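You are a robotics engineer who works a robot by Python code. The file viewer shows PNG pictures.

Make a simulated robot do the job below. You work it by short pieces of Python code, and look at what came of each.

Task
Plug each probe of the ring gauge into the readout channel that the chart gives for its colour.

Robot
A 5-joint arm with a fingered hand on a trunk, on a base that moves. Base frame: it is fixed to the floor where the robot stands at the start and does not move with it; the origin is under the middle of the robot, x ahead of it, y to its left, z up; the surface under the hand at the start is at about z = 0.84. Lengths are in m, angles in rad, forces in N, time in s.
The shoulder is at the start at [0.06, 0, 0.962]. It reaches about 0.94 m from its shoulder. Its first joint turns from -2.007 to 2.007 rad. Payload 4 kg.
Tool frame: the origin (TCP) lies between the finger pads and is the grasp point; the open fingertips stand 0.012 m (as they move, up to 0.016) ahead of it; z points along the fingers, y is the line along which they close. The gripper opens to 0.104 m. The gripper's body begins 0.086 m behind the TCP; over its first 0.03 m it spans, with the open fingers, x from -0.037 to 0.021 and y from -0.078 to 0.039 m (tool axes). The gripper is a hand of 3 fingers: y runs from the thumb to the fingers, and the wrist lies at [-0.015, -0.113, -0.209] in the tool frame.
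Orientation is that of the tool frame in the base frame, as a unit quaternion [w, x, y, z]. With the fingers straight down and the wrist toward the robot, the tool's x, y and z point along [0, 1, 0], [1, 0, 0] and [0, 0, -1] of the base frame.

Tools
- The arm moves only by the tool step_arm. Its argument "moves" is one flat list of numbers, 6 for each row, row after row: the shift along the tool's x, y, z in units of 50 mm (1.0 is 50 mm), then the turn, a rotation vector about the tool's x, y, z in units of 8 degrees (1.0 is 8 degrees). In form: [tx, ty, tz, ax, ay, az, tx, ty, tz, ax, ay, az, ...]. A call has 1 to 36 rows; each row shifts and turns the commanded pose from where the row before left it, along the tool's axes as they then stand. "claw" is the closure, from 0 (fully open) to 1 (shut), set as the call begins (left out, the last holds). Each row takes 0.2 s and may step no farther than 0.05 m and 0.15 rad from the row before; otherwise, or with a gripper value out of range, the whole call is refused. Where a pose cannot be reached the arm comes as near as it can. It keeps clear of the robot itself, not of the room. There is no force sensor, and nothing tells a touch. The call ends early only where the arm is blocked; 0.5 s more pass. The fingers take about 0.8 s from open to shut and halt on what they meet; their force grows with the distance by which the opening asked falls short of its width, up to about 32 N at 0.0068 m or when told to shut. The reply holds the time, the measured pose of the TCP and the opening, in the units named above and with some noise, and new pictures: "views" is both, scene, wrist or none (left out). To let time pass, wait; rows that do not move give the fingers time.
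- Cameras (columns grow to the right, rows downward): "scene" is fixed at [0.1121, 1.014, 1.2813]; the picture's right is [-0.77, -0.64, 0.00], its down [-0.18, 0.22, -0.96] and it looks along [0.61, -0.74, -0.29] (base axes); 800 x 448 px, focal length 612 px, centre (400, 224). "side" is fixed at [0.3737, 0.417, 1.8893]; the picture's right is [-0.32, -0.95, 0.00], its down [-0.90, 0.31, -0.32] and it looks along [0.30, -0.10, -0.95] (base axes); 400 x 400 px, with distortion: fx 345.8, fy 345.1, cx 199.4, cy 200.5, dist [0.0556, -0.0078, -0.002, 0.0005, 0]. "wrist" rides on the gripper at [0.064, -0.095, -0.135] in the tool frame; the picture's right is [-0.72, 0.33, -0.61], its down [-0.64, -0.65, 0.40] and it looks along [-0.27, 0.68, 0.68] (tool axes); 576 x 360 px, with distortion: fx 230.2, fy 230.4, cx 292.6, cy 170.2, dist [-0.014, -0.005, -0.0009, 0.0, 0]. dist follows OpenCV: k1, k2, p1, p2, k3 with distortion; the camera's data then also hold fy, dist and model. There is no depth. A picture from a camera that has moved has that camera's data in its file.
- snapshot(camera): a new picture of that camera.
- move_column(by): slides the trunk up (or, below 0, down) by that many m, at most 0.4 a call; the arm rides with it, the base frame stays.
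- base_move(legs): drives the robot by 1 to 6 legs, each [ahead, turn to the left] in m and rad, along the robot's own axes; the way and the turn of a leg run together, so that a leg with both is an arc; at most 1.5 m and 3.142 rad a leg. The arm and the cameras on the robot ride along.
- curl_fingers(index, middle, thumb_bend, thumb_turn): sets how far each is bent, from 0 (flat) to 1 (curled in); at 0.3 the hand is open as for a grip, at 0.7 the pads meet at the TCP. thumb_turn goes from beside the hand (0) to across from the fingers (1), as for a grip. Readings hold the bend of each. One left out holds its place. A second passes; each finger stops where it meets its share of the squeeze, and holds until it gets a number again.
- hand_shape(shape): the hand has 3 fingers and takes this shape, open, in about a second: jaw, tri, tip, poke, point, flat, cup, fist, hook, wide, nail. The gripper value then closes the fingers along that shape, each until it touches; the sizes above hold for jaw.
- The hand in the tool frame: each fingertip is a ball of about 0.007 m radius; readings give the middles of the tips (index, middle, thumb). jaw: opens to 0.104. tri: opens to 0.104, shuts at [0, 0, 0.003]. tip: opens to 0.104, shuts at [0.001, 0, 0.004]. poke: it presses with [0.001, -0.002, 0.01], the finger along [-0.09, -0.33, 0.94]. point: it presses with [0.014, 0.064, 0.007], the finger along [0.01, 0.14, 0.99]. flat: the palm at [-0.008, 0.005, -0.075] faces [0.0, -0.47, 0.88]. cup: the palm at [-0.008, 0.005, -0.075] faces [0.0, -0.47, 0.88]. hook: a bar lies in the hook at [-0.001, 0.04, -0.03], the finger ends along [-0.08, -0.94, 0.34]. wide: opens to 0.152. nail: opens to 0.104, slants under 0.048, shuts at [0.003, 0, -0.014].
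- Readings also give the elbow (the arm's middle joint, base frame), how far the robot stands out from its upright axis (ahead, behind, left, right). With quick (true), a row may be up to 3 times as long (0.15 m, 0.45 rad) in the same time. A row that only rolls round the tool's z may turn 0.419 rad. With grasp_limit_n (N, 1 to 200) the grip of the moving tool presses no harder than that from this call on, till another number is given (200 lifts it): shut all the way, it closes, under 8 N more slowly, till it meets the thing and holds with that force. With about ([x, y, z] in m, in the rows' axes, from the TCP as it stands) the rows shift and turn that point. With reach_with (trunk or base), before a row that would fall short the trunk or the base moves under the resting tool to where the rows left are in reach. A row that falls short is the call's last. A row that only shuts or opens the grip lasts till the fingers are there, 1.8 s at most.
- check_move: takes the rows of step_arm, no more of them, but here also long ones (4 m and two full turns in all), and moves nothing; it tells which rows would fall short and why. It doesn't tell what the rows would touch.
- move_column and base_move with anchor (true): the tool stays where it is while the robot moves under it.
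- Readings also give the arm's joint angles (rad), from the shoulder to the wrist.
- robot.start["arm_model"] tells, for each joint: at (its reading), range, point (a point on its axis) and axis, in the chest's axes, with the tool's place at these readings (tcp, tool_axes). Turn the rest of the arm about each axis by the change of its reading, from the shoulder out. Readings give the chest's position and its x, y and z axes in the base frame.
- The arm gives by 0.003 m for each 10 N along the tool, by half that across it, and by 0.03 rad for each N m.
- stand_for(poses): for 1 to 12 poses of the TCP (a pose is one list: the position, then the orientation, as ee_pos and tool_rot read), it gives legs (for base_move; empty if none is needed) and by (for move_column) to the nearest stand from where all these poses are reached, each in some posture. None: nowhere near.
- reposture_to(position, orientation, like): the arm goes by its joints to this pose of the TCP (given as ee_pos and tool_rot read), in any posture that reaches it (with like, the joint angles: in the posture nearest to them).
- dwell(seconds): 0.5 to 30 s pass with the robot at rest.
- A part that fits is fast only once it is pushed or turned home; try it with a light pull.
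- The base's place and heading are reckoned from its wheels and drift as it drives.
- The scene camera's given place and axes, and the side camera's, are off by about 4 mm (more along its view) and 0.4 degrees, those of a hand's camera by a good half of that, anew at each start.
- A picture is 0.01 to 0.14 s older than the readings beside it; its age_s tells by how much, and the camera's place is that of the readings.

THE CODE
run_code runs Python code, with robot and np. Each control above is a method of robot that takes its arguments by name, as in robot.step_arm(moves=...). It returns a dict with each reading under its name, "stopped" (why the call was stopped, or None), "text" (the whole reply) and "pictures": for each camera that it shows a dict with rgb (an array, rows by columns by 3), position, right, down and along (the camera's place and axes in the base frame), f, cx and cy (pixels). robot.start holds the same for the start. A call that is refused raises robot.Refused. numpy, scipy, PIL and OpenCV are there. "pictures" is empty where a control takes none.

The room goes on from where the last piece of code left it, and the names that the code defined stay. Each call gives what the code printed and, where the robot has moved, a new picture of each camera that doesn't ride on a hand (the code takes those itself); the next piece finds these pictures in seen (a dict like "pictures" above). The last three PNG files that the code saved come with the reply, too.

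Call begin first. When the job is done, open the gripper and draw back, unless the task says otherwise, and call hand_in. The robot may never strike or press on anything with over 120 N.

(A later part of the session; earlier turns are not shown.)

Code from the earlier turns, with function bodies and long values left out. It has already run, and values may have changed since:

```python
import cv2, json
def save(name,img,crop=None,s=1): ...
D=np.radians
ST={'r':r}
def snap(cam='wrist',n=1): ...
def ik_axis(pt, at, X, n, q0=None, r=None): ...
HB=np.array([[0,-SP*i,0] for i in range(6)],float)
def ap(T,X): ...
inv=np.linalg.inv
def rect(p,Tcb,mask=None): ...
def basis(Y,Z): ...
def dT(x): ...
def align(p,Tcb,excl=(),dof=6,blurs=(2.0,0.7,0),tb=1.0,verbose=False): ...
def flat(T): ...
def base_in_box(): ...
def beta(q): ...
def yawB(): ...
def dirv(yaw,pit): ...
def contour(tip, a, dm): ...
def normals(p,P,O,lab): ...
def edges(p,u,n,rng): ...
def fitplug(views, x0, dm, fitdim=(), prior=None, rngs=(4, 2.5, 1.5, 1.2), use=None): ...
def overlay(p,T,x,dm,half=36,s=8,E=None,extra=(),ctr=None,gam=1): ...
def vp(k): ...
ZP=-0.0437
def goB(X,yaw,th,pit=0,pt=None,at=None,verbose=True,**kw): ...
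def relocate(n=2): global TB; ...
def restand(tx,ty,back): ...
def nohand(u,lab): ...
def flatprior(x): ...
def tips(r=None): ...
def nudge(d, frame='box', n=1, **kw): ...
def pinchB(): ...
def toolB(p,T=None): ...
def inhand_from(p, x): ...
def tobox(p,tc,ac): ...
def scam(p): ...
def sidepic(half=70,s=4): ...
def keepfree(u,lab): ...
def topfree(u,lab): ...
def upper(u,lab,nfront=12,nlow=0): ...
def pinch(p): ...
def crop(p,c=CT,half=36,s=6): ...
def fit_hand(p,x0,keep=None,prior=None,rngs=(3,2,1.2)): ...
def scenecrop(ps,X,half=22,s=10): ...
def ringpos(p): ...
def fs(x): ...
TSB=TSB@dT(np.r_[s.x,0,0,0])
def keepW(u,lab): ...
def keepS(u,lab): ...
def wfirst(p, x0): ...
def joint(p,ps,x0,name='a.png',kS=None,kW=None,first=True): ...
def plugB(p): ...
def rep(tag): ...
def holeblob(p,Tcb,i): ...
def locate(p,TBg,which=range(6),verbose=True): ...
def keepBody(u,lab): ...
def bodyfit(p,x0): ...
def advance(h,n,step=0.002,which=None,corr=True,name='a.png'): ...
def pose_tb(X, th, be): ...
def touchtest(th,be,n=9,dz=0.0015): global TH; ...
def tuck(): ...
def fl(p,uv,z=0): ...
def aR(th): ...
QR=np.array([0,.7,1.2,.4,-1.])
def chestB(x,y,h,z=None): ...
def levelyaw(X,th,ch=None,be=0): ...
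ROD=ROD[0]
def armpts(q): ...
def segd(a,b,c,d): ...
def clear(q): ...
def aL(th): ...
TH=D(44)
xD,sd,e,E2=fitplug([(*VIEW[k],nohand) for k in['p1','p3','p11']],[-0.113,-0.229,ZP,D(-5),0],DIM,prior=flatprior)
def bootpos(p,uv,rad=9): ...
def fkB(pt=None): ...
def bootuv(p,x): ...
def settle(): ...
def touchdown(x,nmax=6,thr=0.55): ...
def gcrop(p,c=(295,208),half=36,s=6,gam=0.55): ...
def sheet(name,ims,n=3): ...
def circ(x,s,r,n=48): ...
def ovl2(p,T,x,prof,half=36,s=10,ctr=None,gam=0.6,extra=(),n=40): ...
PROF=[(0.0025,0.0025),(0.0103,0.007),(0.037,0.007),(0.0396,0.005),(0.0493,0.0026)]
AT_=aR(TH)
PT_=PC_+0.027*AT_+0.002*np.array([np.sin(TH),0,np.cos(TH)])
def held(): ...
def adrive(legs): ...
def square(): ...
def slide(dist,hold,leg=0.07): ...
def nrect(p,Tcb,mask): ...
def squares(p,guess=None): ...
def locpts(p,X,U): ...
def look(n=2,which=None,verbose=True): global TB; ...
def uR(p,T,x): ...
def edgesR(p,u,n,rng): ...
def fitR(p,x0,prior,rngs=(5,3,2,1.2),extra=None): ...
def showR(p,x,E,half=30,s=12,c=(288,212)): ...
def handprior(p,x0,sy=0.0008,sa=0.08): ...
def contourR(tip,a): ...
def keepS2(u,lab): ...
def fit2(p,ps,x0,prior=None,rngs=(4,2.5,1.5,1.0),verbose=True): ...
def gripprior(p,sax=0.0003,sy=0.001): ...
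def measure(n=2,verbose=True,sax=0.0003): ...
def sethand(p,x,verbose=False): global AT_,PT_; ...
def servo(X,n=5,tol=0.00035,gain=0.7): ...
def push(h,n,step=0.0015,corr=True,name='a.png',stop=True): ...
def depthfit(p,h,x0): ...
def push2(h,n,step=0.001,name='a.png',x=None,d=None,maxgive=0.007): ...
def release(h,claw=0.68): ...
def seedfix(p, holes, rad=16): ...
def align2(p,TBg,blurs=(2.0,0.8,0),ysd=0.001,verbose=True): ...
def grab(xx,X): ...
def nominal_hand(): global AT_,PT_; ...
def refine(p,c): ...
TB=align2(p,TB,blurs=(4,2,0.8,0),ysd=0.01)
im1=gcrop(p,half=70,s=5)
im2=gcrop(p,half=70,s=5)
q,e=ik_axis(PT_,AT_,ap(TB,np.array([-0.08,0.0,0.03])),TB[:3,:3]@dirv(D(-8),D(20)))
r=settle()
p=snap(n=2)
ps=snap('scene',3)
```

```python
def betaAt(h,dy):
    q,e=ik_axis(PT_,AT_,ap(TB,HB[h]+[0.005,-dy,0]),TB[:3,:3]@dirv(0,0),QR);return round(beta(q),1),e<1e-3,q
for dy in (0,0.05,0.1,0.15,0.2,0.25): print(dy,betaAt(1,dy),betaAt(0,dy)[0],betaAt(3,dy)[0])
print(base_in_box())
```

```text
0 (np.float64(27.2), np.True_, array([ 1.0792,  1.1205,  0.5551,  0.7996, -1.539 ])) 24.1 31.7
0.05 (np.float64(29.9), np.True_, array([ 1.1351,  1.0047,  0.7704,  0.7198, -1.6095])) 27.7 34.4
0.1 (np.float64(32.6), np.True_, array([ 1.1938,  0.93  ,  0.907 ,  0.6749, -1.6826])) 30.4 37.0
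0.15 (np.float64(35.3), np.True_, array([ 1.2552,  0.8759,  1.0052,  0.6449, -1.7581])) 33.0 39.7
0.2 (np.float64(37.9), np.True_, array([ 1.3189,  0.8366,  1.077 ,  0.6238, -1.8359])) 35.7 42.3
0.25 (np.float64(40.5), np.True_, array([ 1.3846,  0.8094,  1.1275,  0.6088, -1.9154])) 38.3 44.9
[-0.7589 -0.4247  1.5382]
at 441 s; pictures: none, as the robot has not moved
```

```python
HOLD=np.array([-0.07,-0.02,0.03])
goB(HOLD,0,TH,pt=PT_,at=AT_,step=0.008,astep=0.04)
slide(0.14,HOLD)
goB([-0.05,-0.03,0.03],D(35),TH,pt=PT_,at=AT_,step=0.008,astep=0.04);r=settle();print(r['fingertips'],r['gripper_width'])
p=snap(n=3);ps=snap('scene',4)
save('b.png',cv2.resize(p['rgb'],None,fx=2,fy=2,interpolation=cv2.INTER_CUBIC))
TBn=align2(p,TB,blurs=(4,2,0.8,0),ysd=0.01)
```

```text
at [-0.0708 -0.0201  0.0296] beta 23.6 q [ 1.009  0.789  1.087  0.569 -1.452]
base [0.2018, -0.0674, 1.542] None
[-0.7565 -0.3547  1.5392] [-68.2  14.1  29.9] [0.0042, 0.0065, -0.0132] [0.0016, -0.0162, -0.0144]
base [0.2048, 0.0009, 1.538] None
[-0.7533 -0.2864  1.5352] [-69.1  12.2  30.1] [0.0042, 0.0065, -0.0132] [0.0016, -0.0162, -0.0144]
at [-0.0691 -0.0199  0.0315] beta 32.0 q [ 1.178  0.613  1.375  0.517 -1.662]
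at [-0.0486 -0.0309  0.0303] beta 58.3 q [ 1.227  0.62   1.41   0.492 -2.466]
[[0.0042, 0.0065, -0.0132], [-0.0081, -0.0023, -0.0589], [0.002, -0.0171, -0.0139]] 0.007
align mm [-1.37 -2.65  3.12] yaw -0.0023 sg 6.1 n 3874
at 456 s; pictures: scene, side, b.png
```

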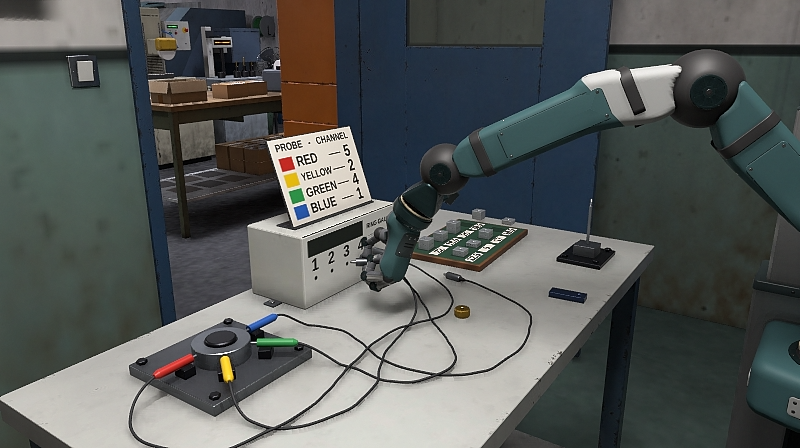

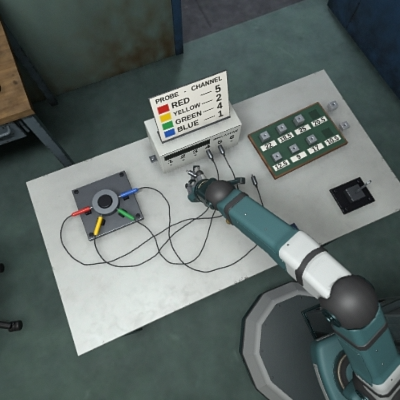

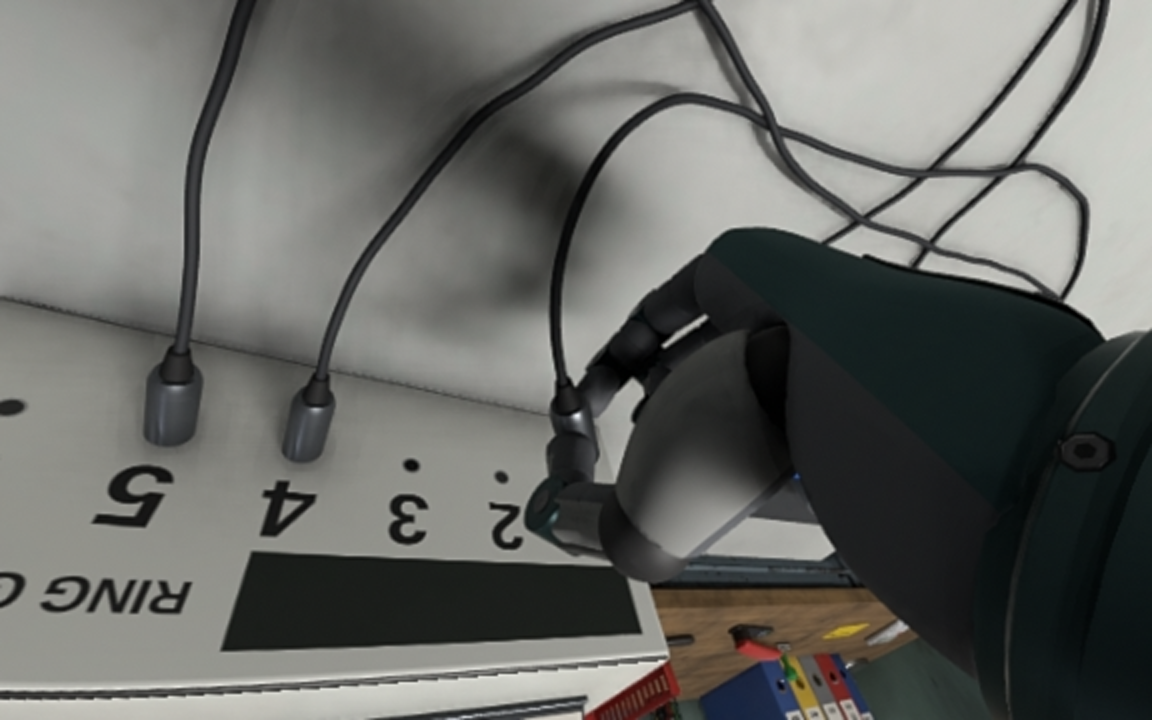

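```python
TB=TBn
print(PT_,AT_,plugB(p))
x,im=fit2(p,ps,plugB(p));save('a.png',im)
T=toolB(p);print(ap(inv(T),x[:3]),T[:3,:3].T@dirv(x[3],x[4]))
```

```text
[-0.0169 -0.0049  0.0075] [-0.7193  0.      0.6947] [-0.0486 -0.0297  0.0278  0.6147 -0.0035]
tip mm [-49.34 -31.34  29.34] deg [37.3  0.5] sd [0.16 0.15 0.24] [0.3 0.6] rms 0.19
[-0.0158 -0.0067  0.0063] [-0.7449  0.008   0.6671]
at 456 s; pictures: a.png
```

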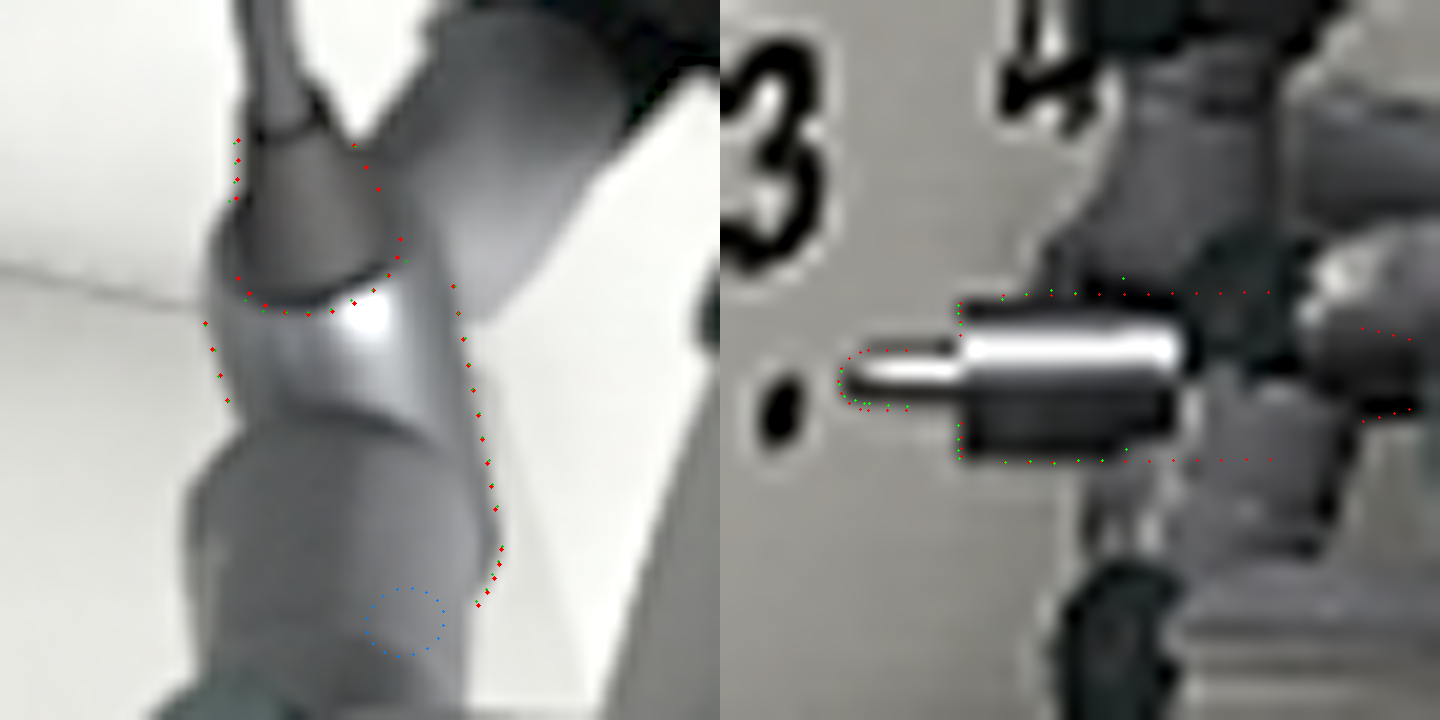

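```python
sethand(p,x,True);GP_=PT_-0.026*AT_;GA_=AT_.copy()
h=1
goB(HB[h]+[-0.03,0.008,0.008],0,TH,pt=PT_,at=AT_,step=0.008,astep=0.04);settle();look(1)
goB(HB[h]+[-0.014,0,0],0,TH,pt=PT_,at=AT_,step=0.006,astep=0.04)
p,x,im=servo(HB[h]+[-0.005,0,0],n=7);save('a.png',im);print(ST['r']['fingertips'])
ps=snap('scene',4);save('c.png',ovl2(ps,TSB,x,PROF,half=24,s=15,n=16))
save('b.png',cv2.resize(p['rgb'],None,fx=2,fy=2,interpolation=cv2.INTER_CUBIC))
```

```text
in hand [-0.0158 -0.0067  0.0063] [-0.7449  0.008   0.6671]
at [-0.0278 -0.0357  0.0101] beta 32.9 q [ 1.22   0.763  1.162  0.616 -1.677]
align mm [ 0.02  0.65 -2.1 ] yaw 0.0 sg 3.9 n 1137
at [-0.0124 -0.0418  0.0008] beta 33.6 q [ 1.232  0.819  1.098  0.625 -1.693]
tip mm [-13.13 -41.08  -0.2 ] deg [1.  2.1] sd [0.29 0.3  0.33] [0.5 0.5] rms 0.1
tip mm [ -5.22 -41.79   0.39] deg [0.3 0. ] sd [0.29 0.3  0.34] [0.5 0.6] rms 0.1
tip mm [ -4.91 -41.81   0.01] deg [0.3 0.1] sd [0.29 0.3  0.33] [0.5 0.6] rms 0.11
[[0.0042, 0.0065, -0.0132], [-0.0081, -0.0023, -0.0589], [0.0014, -0.0155, -0.0145]]
at 465 s; pictures: scene, side, a.png, c.png, b.png
```

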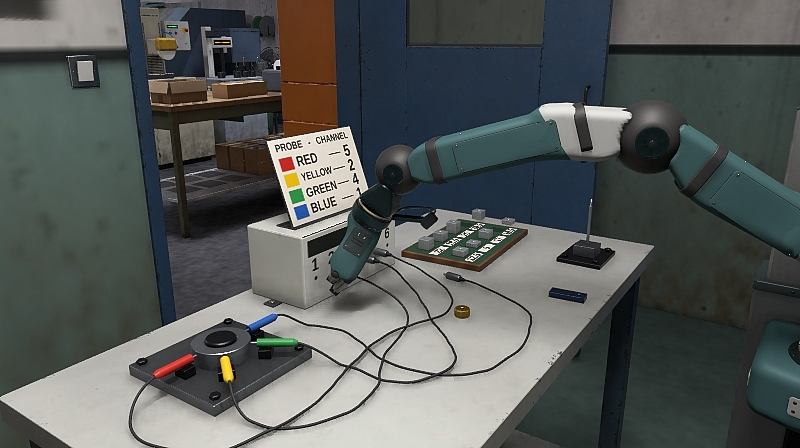

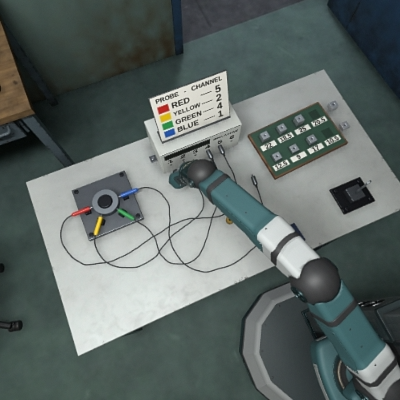

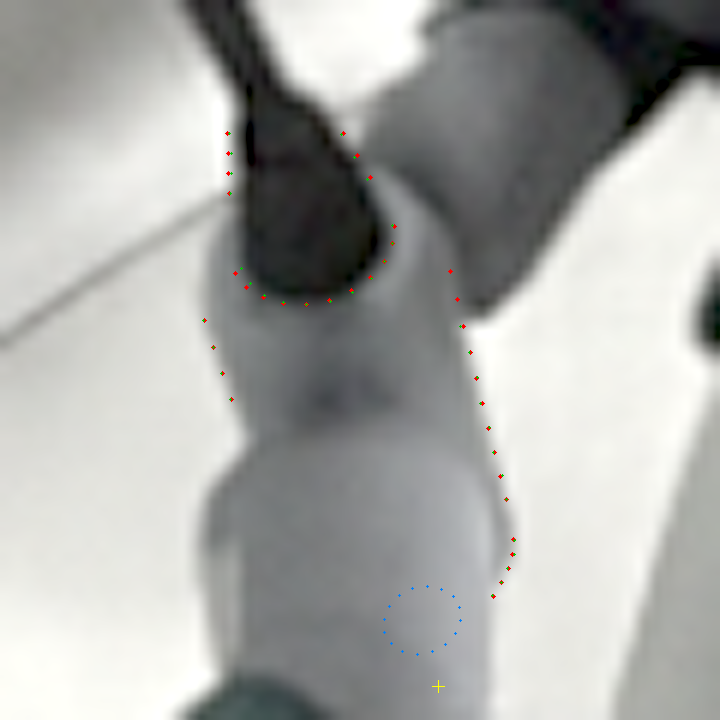

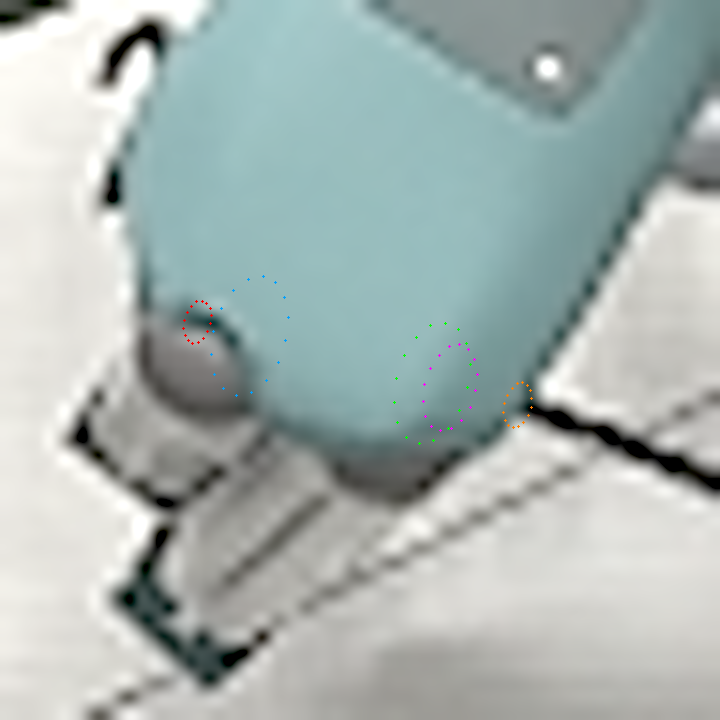

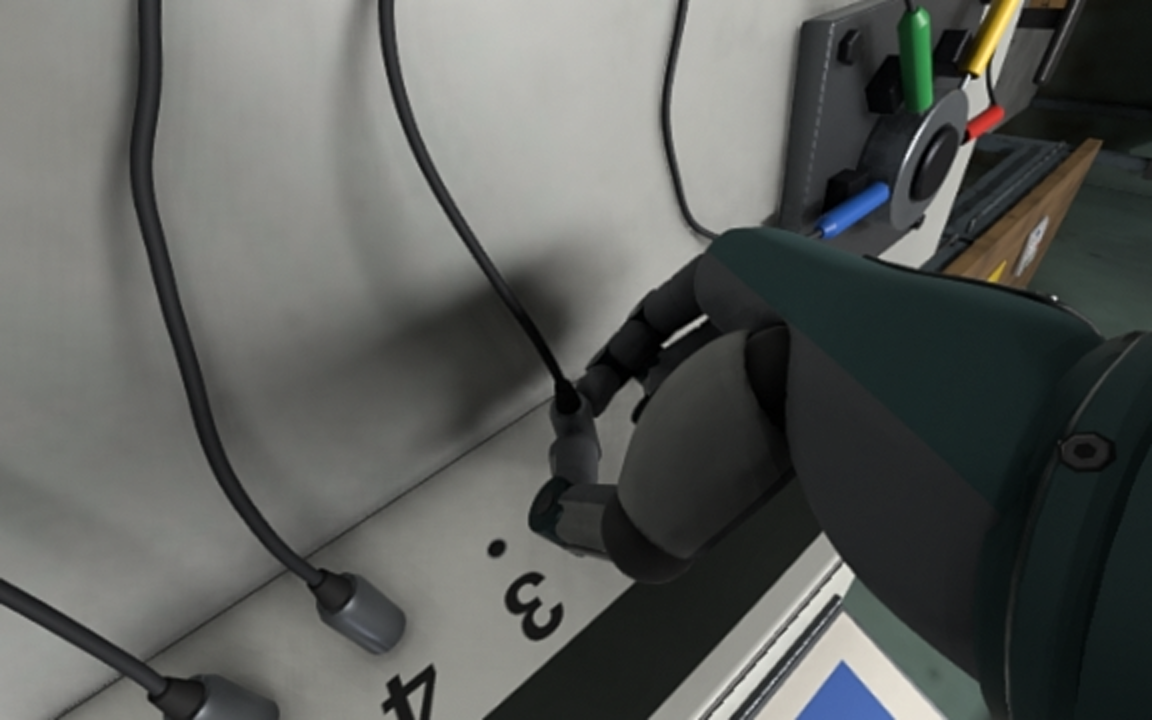

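```python
p,x=push(h,7,step=0.0014)
```

```text
hand [-3.9  0.7 -0.4] seen [-3.9  0.4 -0.4] [-0.7  0.3] dev 0.9 boot [283.2 198.6] [0.0042, 0.0065, -0.0132] [0.0009, -0.0157, -0.0153]
hand [-2.4 -0.1 -0.6] seen [-2.4 -0.5 -0.6] [-0.8  0.3] dev 1.0 boot [283.2 198.6] [0.0042, 0.0065, -0.0132] [0.0009, -0.0157, -0.0153]
hand [-0.8 -0.3 -0.8] seen [-0.8 -0.7 -0.8] [-0.9  0.4] dev 1.0 boot [283.2 198.5] [0.0042, 0.0065, -0.0132] [0.0009, -0.0157, -0.0153]
hand [-0.2  0.1  0.2] seen [-0.2 -0.5  0.3] [-0.9  0.7] dev 1.3 boot [283.1 198.5] [0.0042, 0.0065, -0.0132] [0.0009, -0.0157, -0.0153]
hand [0.8 0.1 0.3] seen [ 0.7 -0.4  0.3] [-1.4  1.2] dev 1.9 boot [283.  197.9] [0.0042, 0.0065, -0.0132] [0.0024, -0.0162, -0.0149]
hand [ 2.3 -0.2  0. ] seen [ 2.1 -0.3  0.2] [-1.7  3. ] dev 3.4 boot [282.6 196.5] [0.0038, 0.0075, -0.0127] [0.0018, -0.0155, -0.0137]
hand [ 3.7 -0.1  0.9] seen [ 3.5 -0.2 -0.1] [-1.1  3.1] dev 3.1 boot [281.1 195.6] [0.0057, 0.0078, -0.0121] [0.0031, -0.0145, -0.0143]
at 473 s; pictures: scene, side, a.png
```

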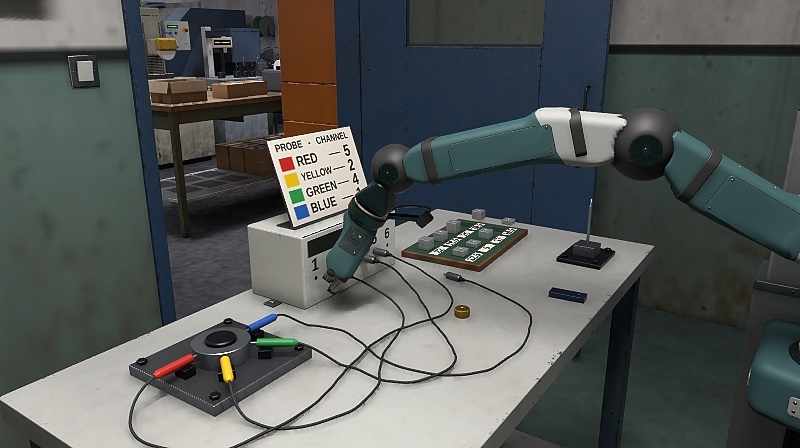

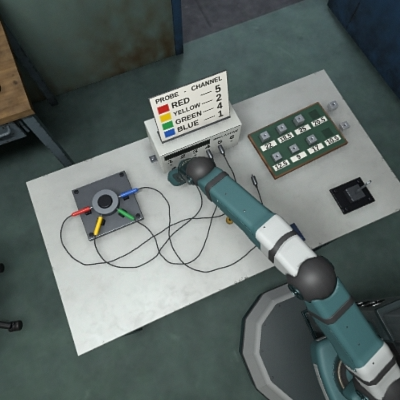

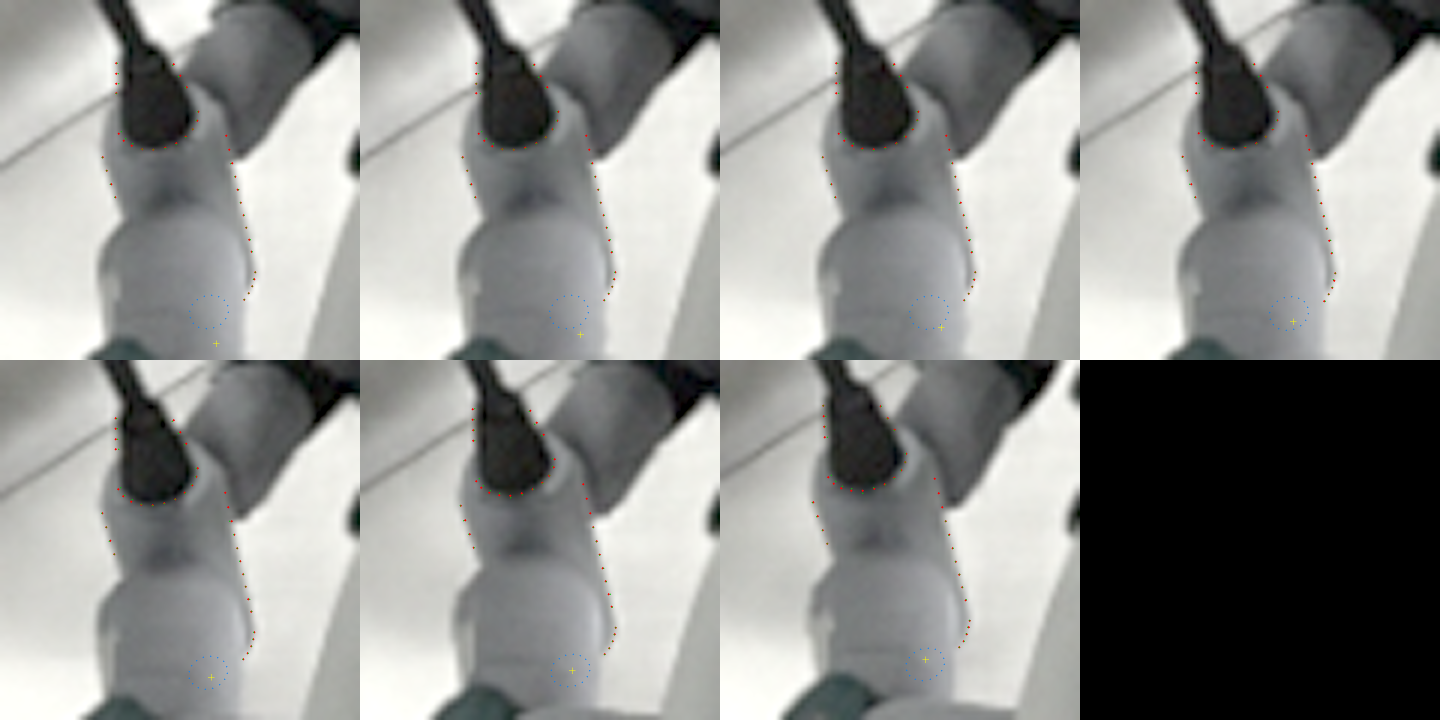

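```python
p,x=push2(h,2,step=0.0012,x=x,maxgive=0.004)
```

```text
hand [ 3.7 -0.1  0.9] fk [3.  0.9 1.5] depth [ 3.1 -0.1 -0. ] [-0.6  2.9] boot [281.1 195.4] [0.0057, 0.0078, -0.0121] [0.0031, -0.0145, -0.0143]
hand [ 4.6 -0.1  0.9] fk [ 4.8 -0.7  2.4] depth [ 4.3 -0.1 -0. ] [-0.9  3.7] boot [280.9 195.5] [0.0048, 0.008, -0.0131] [0.0031, -0.0145, -0.0143]
hand [ 5.  -0.1  0.8] fk [ 6.5 -0.8  1.2] depth [ 4.7 -0.1 -0. ] [-0.8  4. ] boot [280.7 195.5] [0.0048, 0.008, -0.0131] [0.0031, -0.0145, -0.0143]
at 475 s; pictures: scene, side, a.png
```

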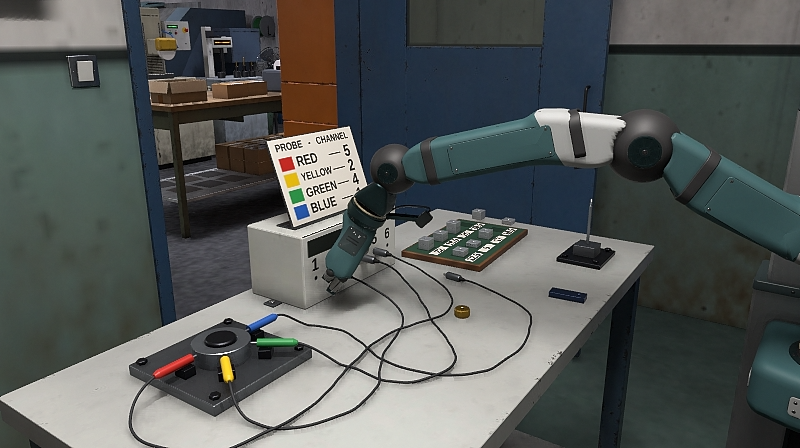

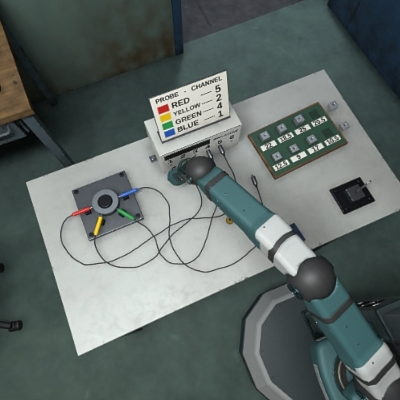

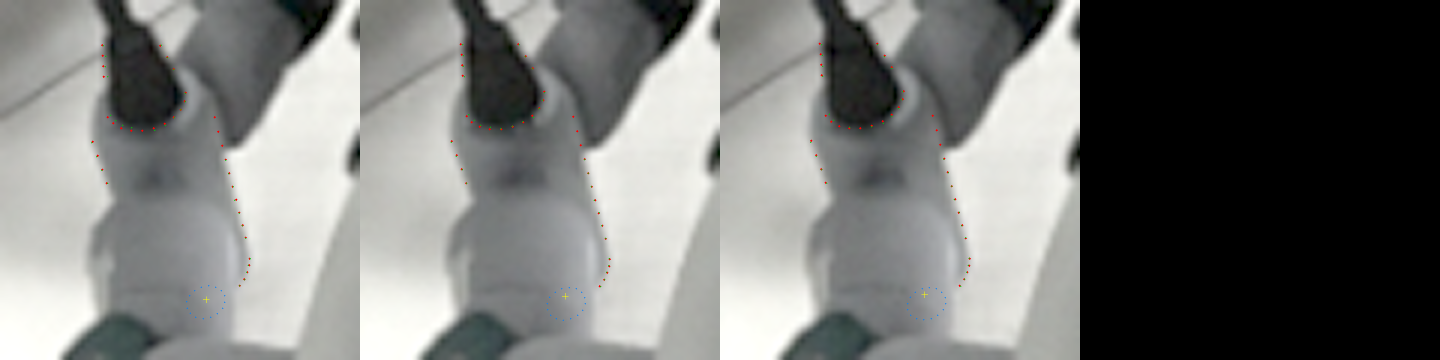

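```python
p,x=push2(h,2,x=x,d=np.array([0.001,0.0001,0.0007]),maxgive=0.005)
p,x=push2(h,3,step=0.0012,x=x,maxgive=0.005)
```

```text
hand [ 5.  -0.1  0.8] fk [ 6.5 -0.8  1.2] depth [ 4.6 -0.1 -0. ] [-0.7  3.9] boot [280.7 195.4] [0.0048, 0.008, -0.0131] [0.0031, -0.0145, -0.0143]
hand [5.4 0.2 1.1] fk [5.8 1.3 0.8] depth [ 4.9 -0.  -0. ] [-1.3  3. ] boot [281.1 195.6] [0.0048, 0.008, -0.0131] [0.0031, -0.0145, -0.0143]
hand [6.2 0.8 1.9] fk [6.7 2.4 1.5] depth [ 5.3 -0.1 -0. ] [-2.9  1.2] boot [281.9 194.5] [0.0048, 0.008, -0.0131] [0.0031, -0.0145, -0.0143]
hand [6.2 0.8 1.9] fk [6.7 2.4 1.5] depth [ 4.9 -0.1 -0. ] [-2.7  0.8] boot [281.9 194.5] [0.0048, 0.008, -0.0131] [0.0031, -0.0145, -0.0143]
hand [6.8 0.8 2. ] fk [ 8.9 -0.2  2.2] depth [ 5.5 -0.1 -0. ] [-2.7  0.9] boot [281.9 194.3] [0.0048, 0.008, -0.0131] [0.0031, -0.0145, -0.0143]
hand [7.9 1.1 2.3] fk [7.6 1.4 1.8] depth [ 6.3 -0.  -0. ] [-3.6  0.9] boot [282.1 193.6] [0.0048, 0.008, -0.0131] [0.0037, -0.0152, -0.0142]
hand [10.   0.8  2.2] fk [9.4 0.8 2. ] depth [ 8.1 -0.1 -0. ] [-2.8  0.7] boot [281.9 193.7] [0.0048, 0.008, -0.0131] [0.0037, -0.0152, -0.0142]
at 480 s; pictures: scene, side, a.png
```

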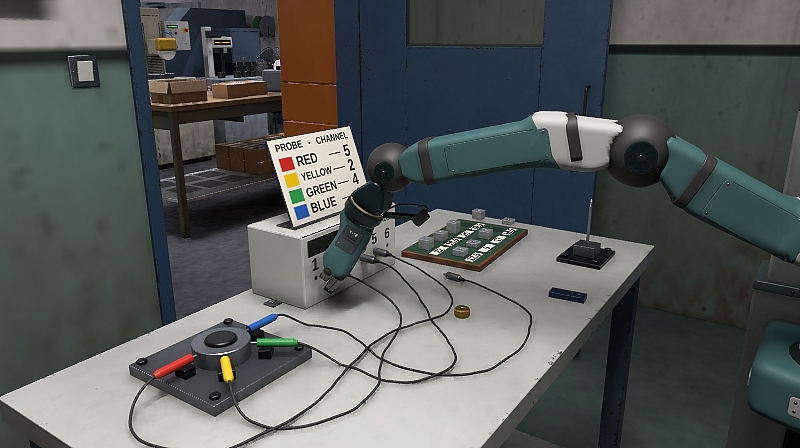

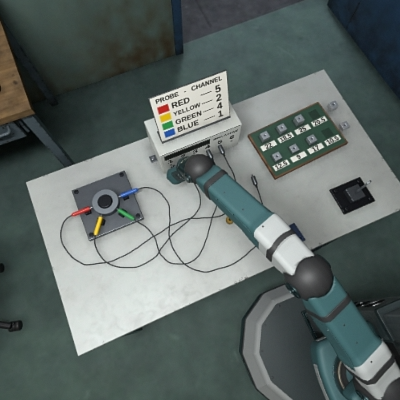

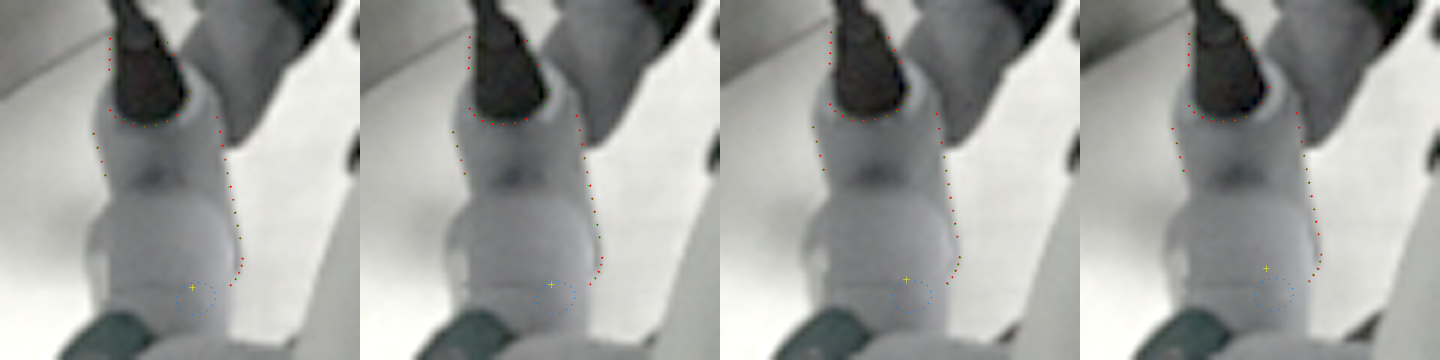

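```python
p,x=push2(h,2,x=x,d=np.array([0.0011,-0.0004,0.0]),maxgive=0.005)
p,x=push2(h,3,step=0.0011,x=x,maxgive=0.005)
```

```text
hand [10.   0.8  2.2] fk [9.5 0.8 2. ] depth [ 8.2 -0.1 -0. ] [-2.9  0.8] boot [281.9 193.6] [0.0048, 0.008, -0.0131] [0.0037, -0.0152, -0.0142]
hand [10.7  0.2  1.9] fk [10.4 -0.5  2.2] depth [ 9.8 -0.1 -0. ] [-1.9  2.1] boot [281.6 194.3] [0.0048, 0.008, -0.0131] [0.003, -0.0144, -0.0138]
hand [11.8 -0.1  2. ] fk [13.1  0.8  0.8] depth [10.9 -0.1 -0. ] [-1.4  1.9] boot [281.5 194.3] [0.0048, 0.008, -0.0131] [0.003, -0.0144, -0.0138]
hand [11.8 -0.1  1.9] fk [13.1  0.8  0.8] depth [10.9 -0.1 -0. ] [-1.4  1.8] boot [281.5 194.4] [0.0048, 0.008, -0.0131] [0.003, -0.0144, -0.0138]
hand [11.9 -0.2  1.9] fk [13.7  1.   2.5] depth [11.  -0.1 -0. ] [-0.9  1.8] boot [281.2 194.5] [0.0048, 0.008, -0.0131] [0.003, -0.0144, -0.0138]
hand [12.1 -0.4  1.9] fk [13.7  1.2  1.4] depth [11.1 -0.1 -0. ] [-0.7  2.1] boot [281.  194.3] [0.0048, 0.008, -0.0131] [0.003, -0.0144, -0.0138]
hand [13.2 -0.5  2. ] fk [13.4  0.9  0.9] depth [11.3 -0.1 -0. ] [-0.7  2.1] boot [280.6 192.8] [0.0048, 0.008, -0.0131] [0.003, -0.0144, -0.0138]
at 484 s; pictures: scene, side, a.png
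```

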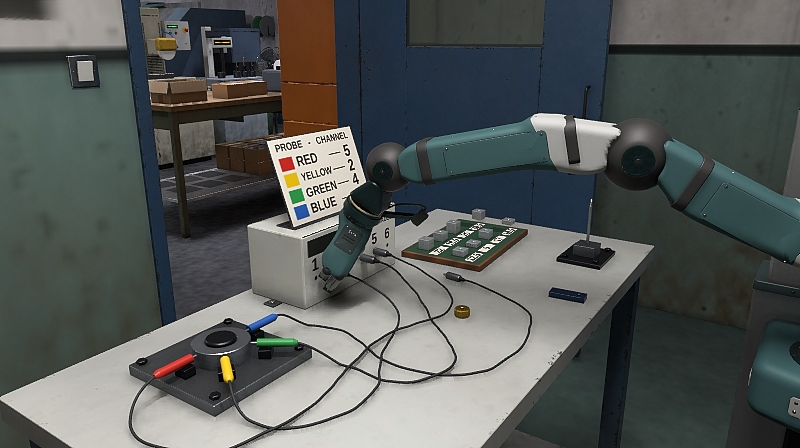

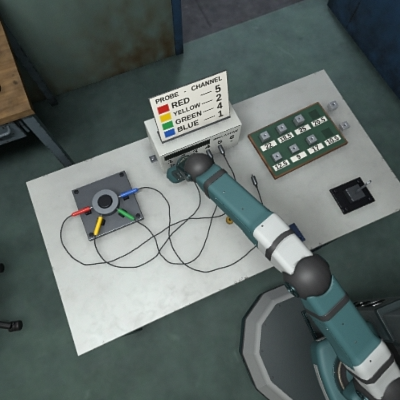

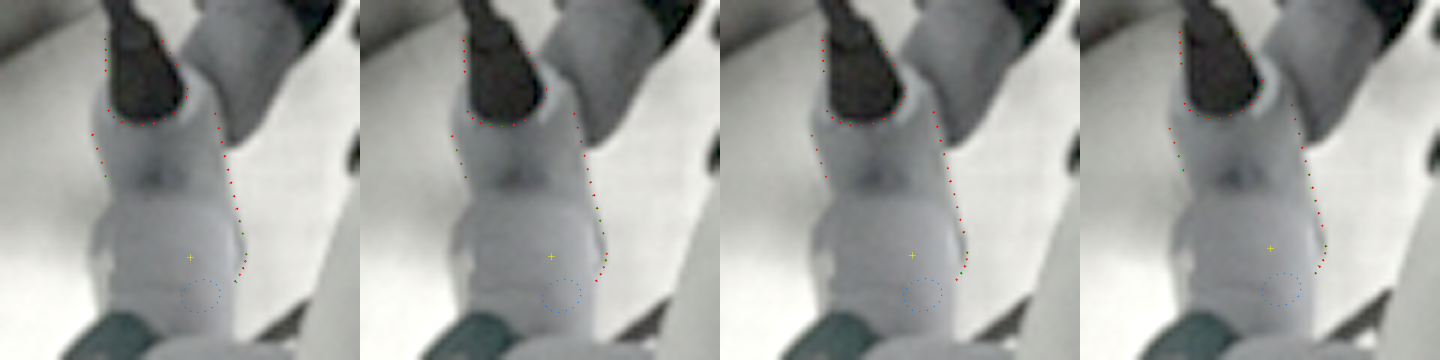

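```python
p,x=push2(h,3,x=x,d=np.array([-0.0011,0.0,-0.0003]))
p,x=push2(h,4,step=-0.0011,x=x)
```

```text
hand [13.2 -0.5  2. ] fk [13.4  0.9  0.9] depth [11.4 -0.1 -0. ] [-0.7  2.2] boot [280.6 192.9] [0.0048, 0.008, -0.0131] [0.003, -0.0144, -0.0138]
hand [13.2 -0.5  2. ] fk [13.5  0.7  0.8] depth [11.1 -0.1 -0. ] [-0.5  1.9] boot [280.6 193.1] [0.0048, 0.008, -0.0131] [0.003, -0.0144, -0.0138]
hand [13.  -0.6  2. ] fk [14.2  0.5  3. ] depth [11.1 -0.  -0. ] [-0.4  1.9] boot [280.7 193.2] [0.0048, 0.009, -0.0129] [0.003, -0.0144, -0.0138]
hand [12.9 -0.6  2. ] fk [14.1  0.   2.2] depth [11.6 -0.  -0. ] [-0.6  2.5] boot [280.7 193.4] [0.0059, 0.0075, -0.0126] [0.003, -0.0144, -0.0138]
hand [12.9 -0.6  2. ] fk [14.1  0.   2.2] depth [11.2 -0.  -0. ] [-0.4  2.1] boot [280.7 193.4] [0.0059, 0.0075, -0.0126] [0.003, -0.0144, -0.0138]
hand [12.8 -0.6  2. ] fk [13.6  0.6  3.5] depth [11.9 -0.  -0. ] [-0.8  3. ] boot [280.7 193.5] [0.0059, 0.0075, -0.0126] [0.003, -0.0144, -0.0138]
hand [11.6 -0.9  1.3] fk [11.  -0.1  2.4] depth [11.6 -0.  -0. ] [-0.7  2.9] boot [282.  194.6] [0.0031, 0.0087, -0.0119] [0.0029, -0.0152, -0.0136]
hand [11.4 -0.9  1.3] fk [10.8 -0.8  2.5] depth [12.1  0.   0. ] [-0.5  4.2] boot [281.3 194.8] [0.0044, 0.0078, -0.0112] [0.0019, -0.0155, -0.0138]
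hand [11.3 -0.9  1.2] fk [10.5 -0.8  1.1] depth [11.8  0.   0. ] [-0.4  3.9] boot [281.3 194.8] [0.0044, 0.0078, -0.0112] [0.0019, -0.0155, -0.0138]
at 491 s; pictures: scene, side, a.png
```

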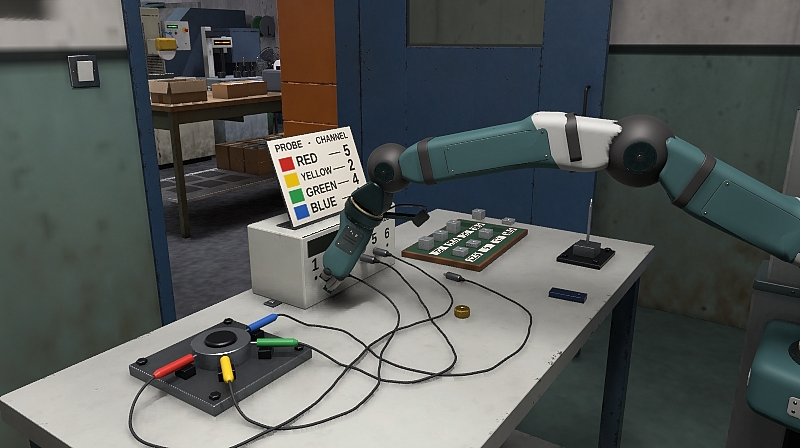

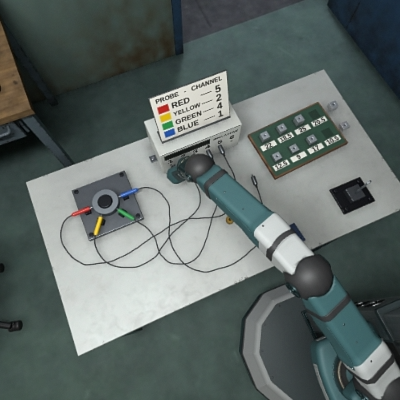

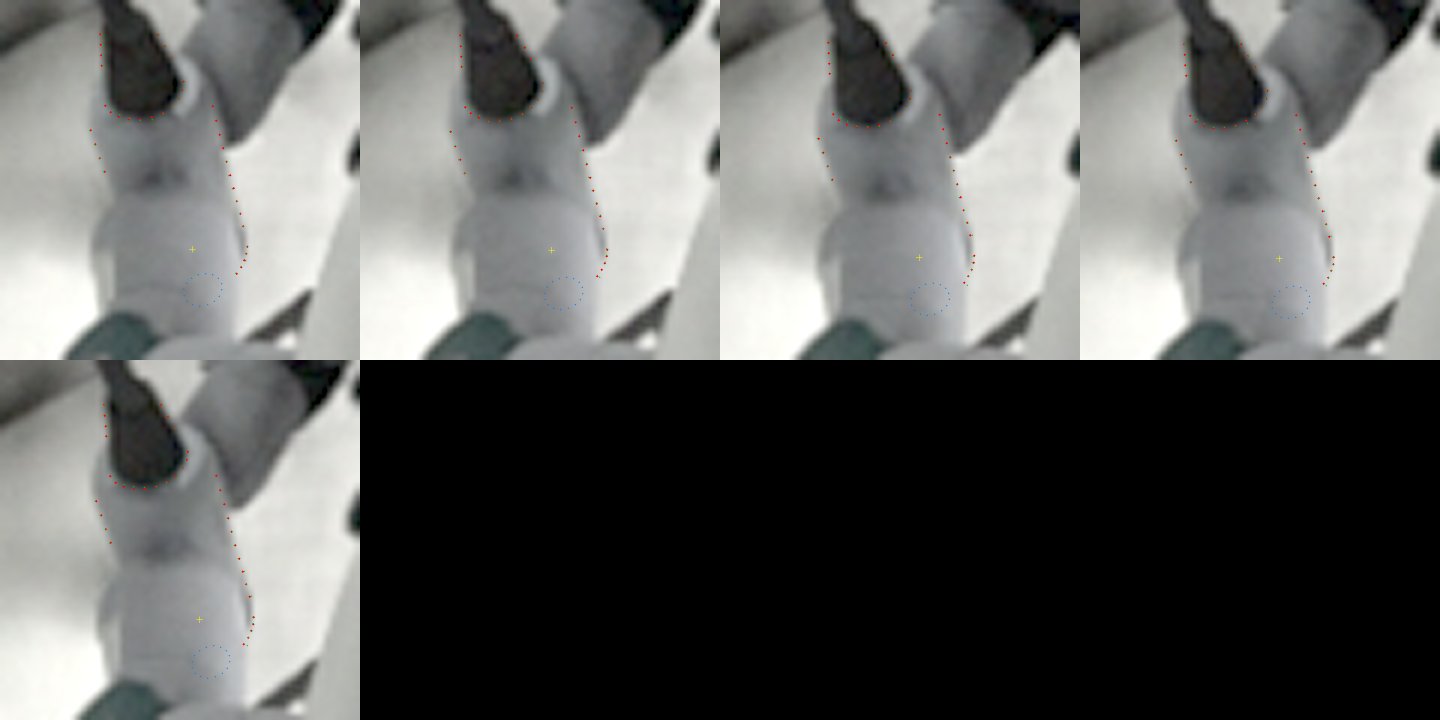

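```python
p,x=push2(h,1,step=-0.0011,x=x)
im=release(h,claw=0.70)
nudge([-0.04,-0.0,0.02],n=4,pt=PT_,at=AT_);settle()
p=snap(n=2);ps=snap('scene',4)
save('a.png',np.hstack([ovl2(ps,TSB,np.r_[HB[k]+[0.0103,0,0],0,0],PROF[1:],half=24,s=15,n=16) for k in (1,3)]))
save('b.png',cv2.resize(p['rgb'],None,fx=2,fy=2,interpolation=cv2.INTER_CUBIC));save('c.png',im)
print(ringpos(ps))
```

```text
hand [11.3 -0.9  1.2] fk [10.5 -0.8  1. ] depth [11.8  0.   0. ] [-0.4  3.9] boot [281.3 194.8] [0.0044, 0.0078, -0.0112] [0.0019, -0.0155, -0.0138]
hand [10.4 -1.3  0.7] fk [11.9  0.2  1.4] depth [12.1  0.1  0. ] [0.4 5.2] boot [281.1 196.3] [0.0044, 0.0078, -0.0112] [0.0014, -0.0148, -0.014]
[[0.0023, 0.0232, -0.0127], [-0.0089, -0.0038, -0.0467], [0.0025, -0.0239, -0.015]]
off -0.006410365819135208 [-0.      0.5571  0.8304]
(array([-0.2269, -0.1024, -0.0437]), (np.float64(462.0), np.float64(311.64516129032256)), 155)
at 499 s; pictures: scene, side, a.png, b.png, c.png
```

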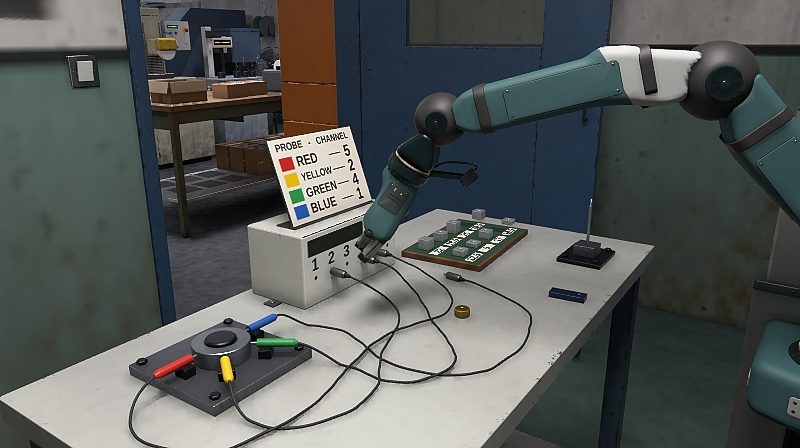

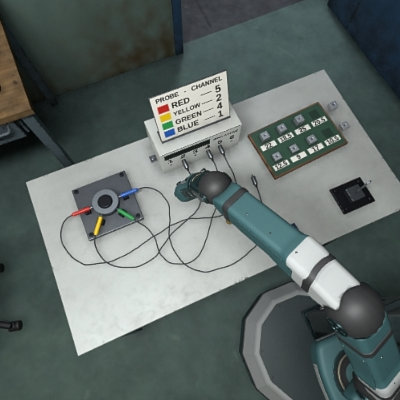

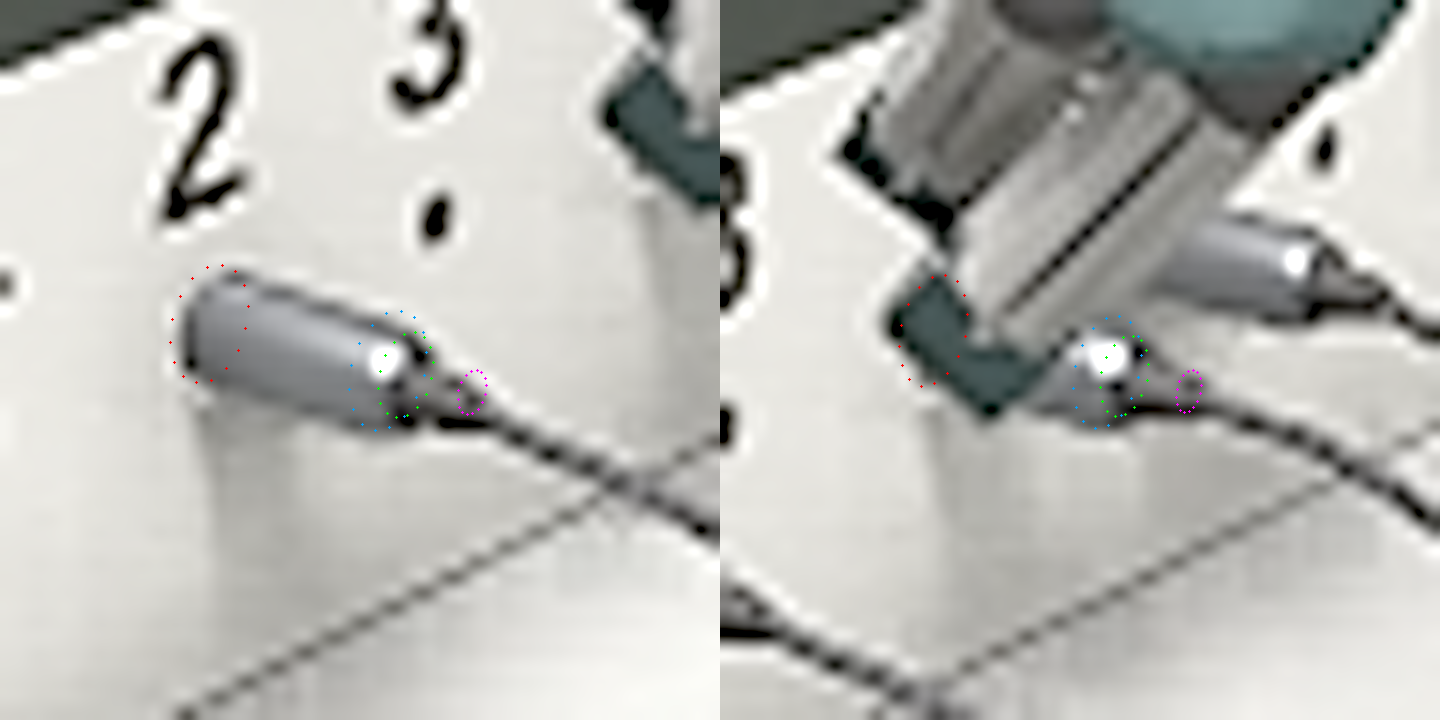

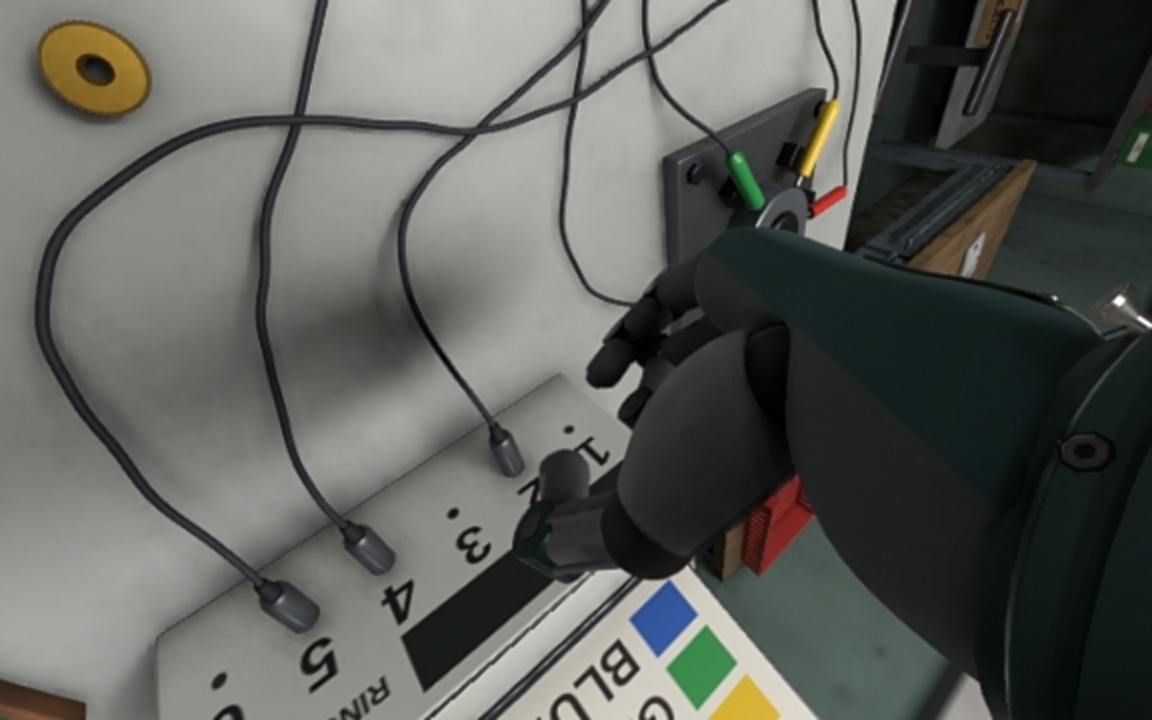

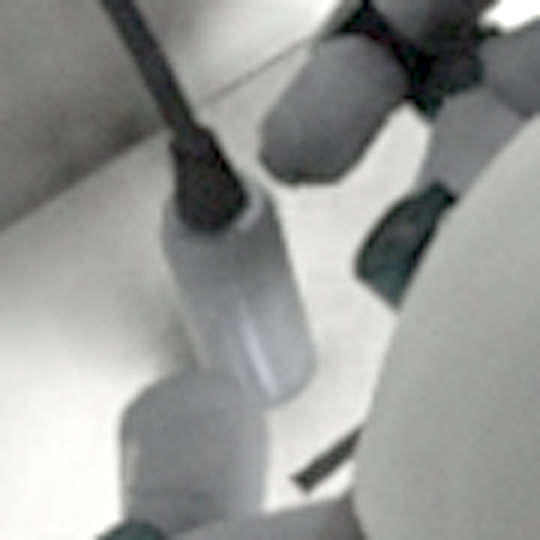

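```python
print(ROD,base_in_box())
XD=xD[:3]-0.026*dirv(xD[3],0);XD[2]=ZP
TB0=TB.copy();b=base_in_box();hd=np.array([np.cos(b[2]),np.sin(b[2]),0])
def shifted(dist):
    S=np.eye(4);S[:3,3]=hd*dist;return TB0@inv(S)
for dist in (0,-0.15,-0.2,-0.25,-0.3,-0.35):
    TB=shifted(dist)
    try:
        Y=levelyaw(XD,TH,be=2.5);print(dist,np.round(base_in_box(),3),round(np.degrees(Y[0])),round(Y[1],1),Y[2],clear(Y[2]))
    except Exception as e: print(dist,e)
TB=TB0.copy()
```

```text
[-0.3091 -0.4864  0.0764] [-0.7529 -0.2869  1.538 ]
0 [-0.753 -0.287  1.538] -45 2.6 [ 1.5192  0.473   1.9585 -0.2163 -1.0514] {'rod': np.float64(0.27), 'rodcam': np.float64(0.281), 'cam': array([-0.298, -0.205,  0.004]), 'wrist': array([-0.304, -0.219,  0.113])}
-0.15 [-0.758 -0.437  1.538] -31 3.1 [ 1.2799  0.522   1.8696 -0.1696 -1.0597] {'rod': np.float64(0.231), 'rodcam': np.float64(0.237), 'cam': array([-0.299, -0.243,  0.005]), 'wrist': array([-0.301, -0.257,  0.114])}
-0.2 [-0.759 -0.487  1.538] -27 2.7 [ 1.206   0.5553  1.8139 -0.1527 -1.0531] {'rod': np.float64(0.217), 'rodcam': np.float64(0.224), 'cam': array([-0.298, -0.255,  0.004]), 'wrist': array([-0.299, -0.269,  0.113])}
-0.25 [-0.761 -0.537  1.538] -23 2.6 [ 1.1358  0.5975  1.7393 -0.1208 -1.0524] {'rod': np.float64(0.204), 'rodcam': np.float64(0.211), 'cam': array([-0.295, -0.265,  0.004]), 'wrist': array([-0.296, -0.28 ,  0.113])}
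-0.3 [-0.763 -0.587  1.538] -19 3.0 [ 1.0695  0.6489  1.6443 -0.0725 -1.0582] {'rod': np.float64(0.191), 'rodcam': np.float64(0.199), 'cam': array([-0.292, -0.276,  0.005]), 'wrist': array([-0.292, -0.29 ,  0.114])}
-0.35 [-0.764 -0.637  1.538] -16 2.0 [ 1.0084  0.708   1.5428 -0.0422 -1.0436] {'rod': np.float64(0.176), 'rodcam': np.float64(0.189), 'cam': array([-0.29 , -0.284,  0.003]), 'wrist': array([-0.289, -0.3  ,  0.112])}
at 499 s; pictures: none, as the robot has not moved
```

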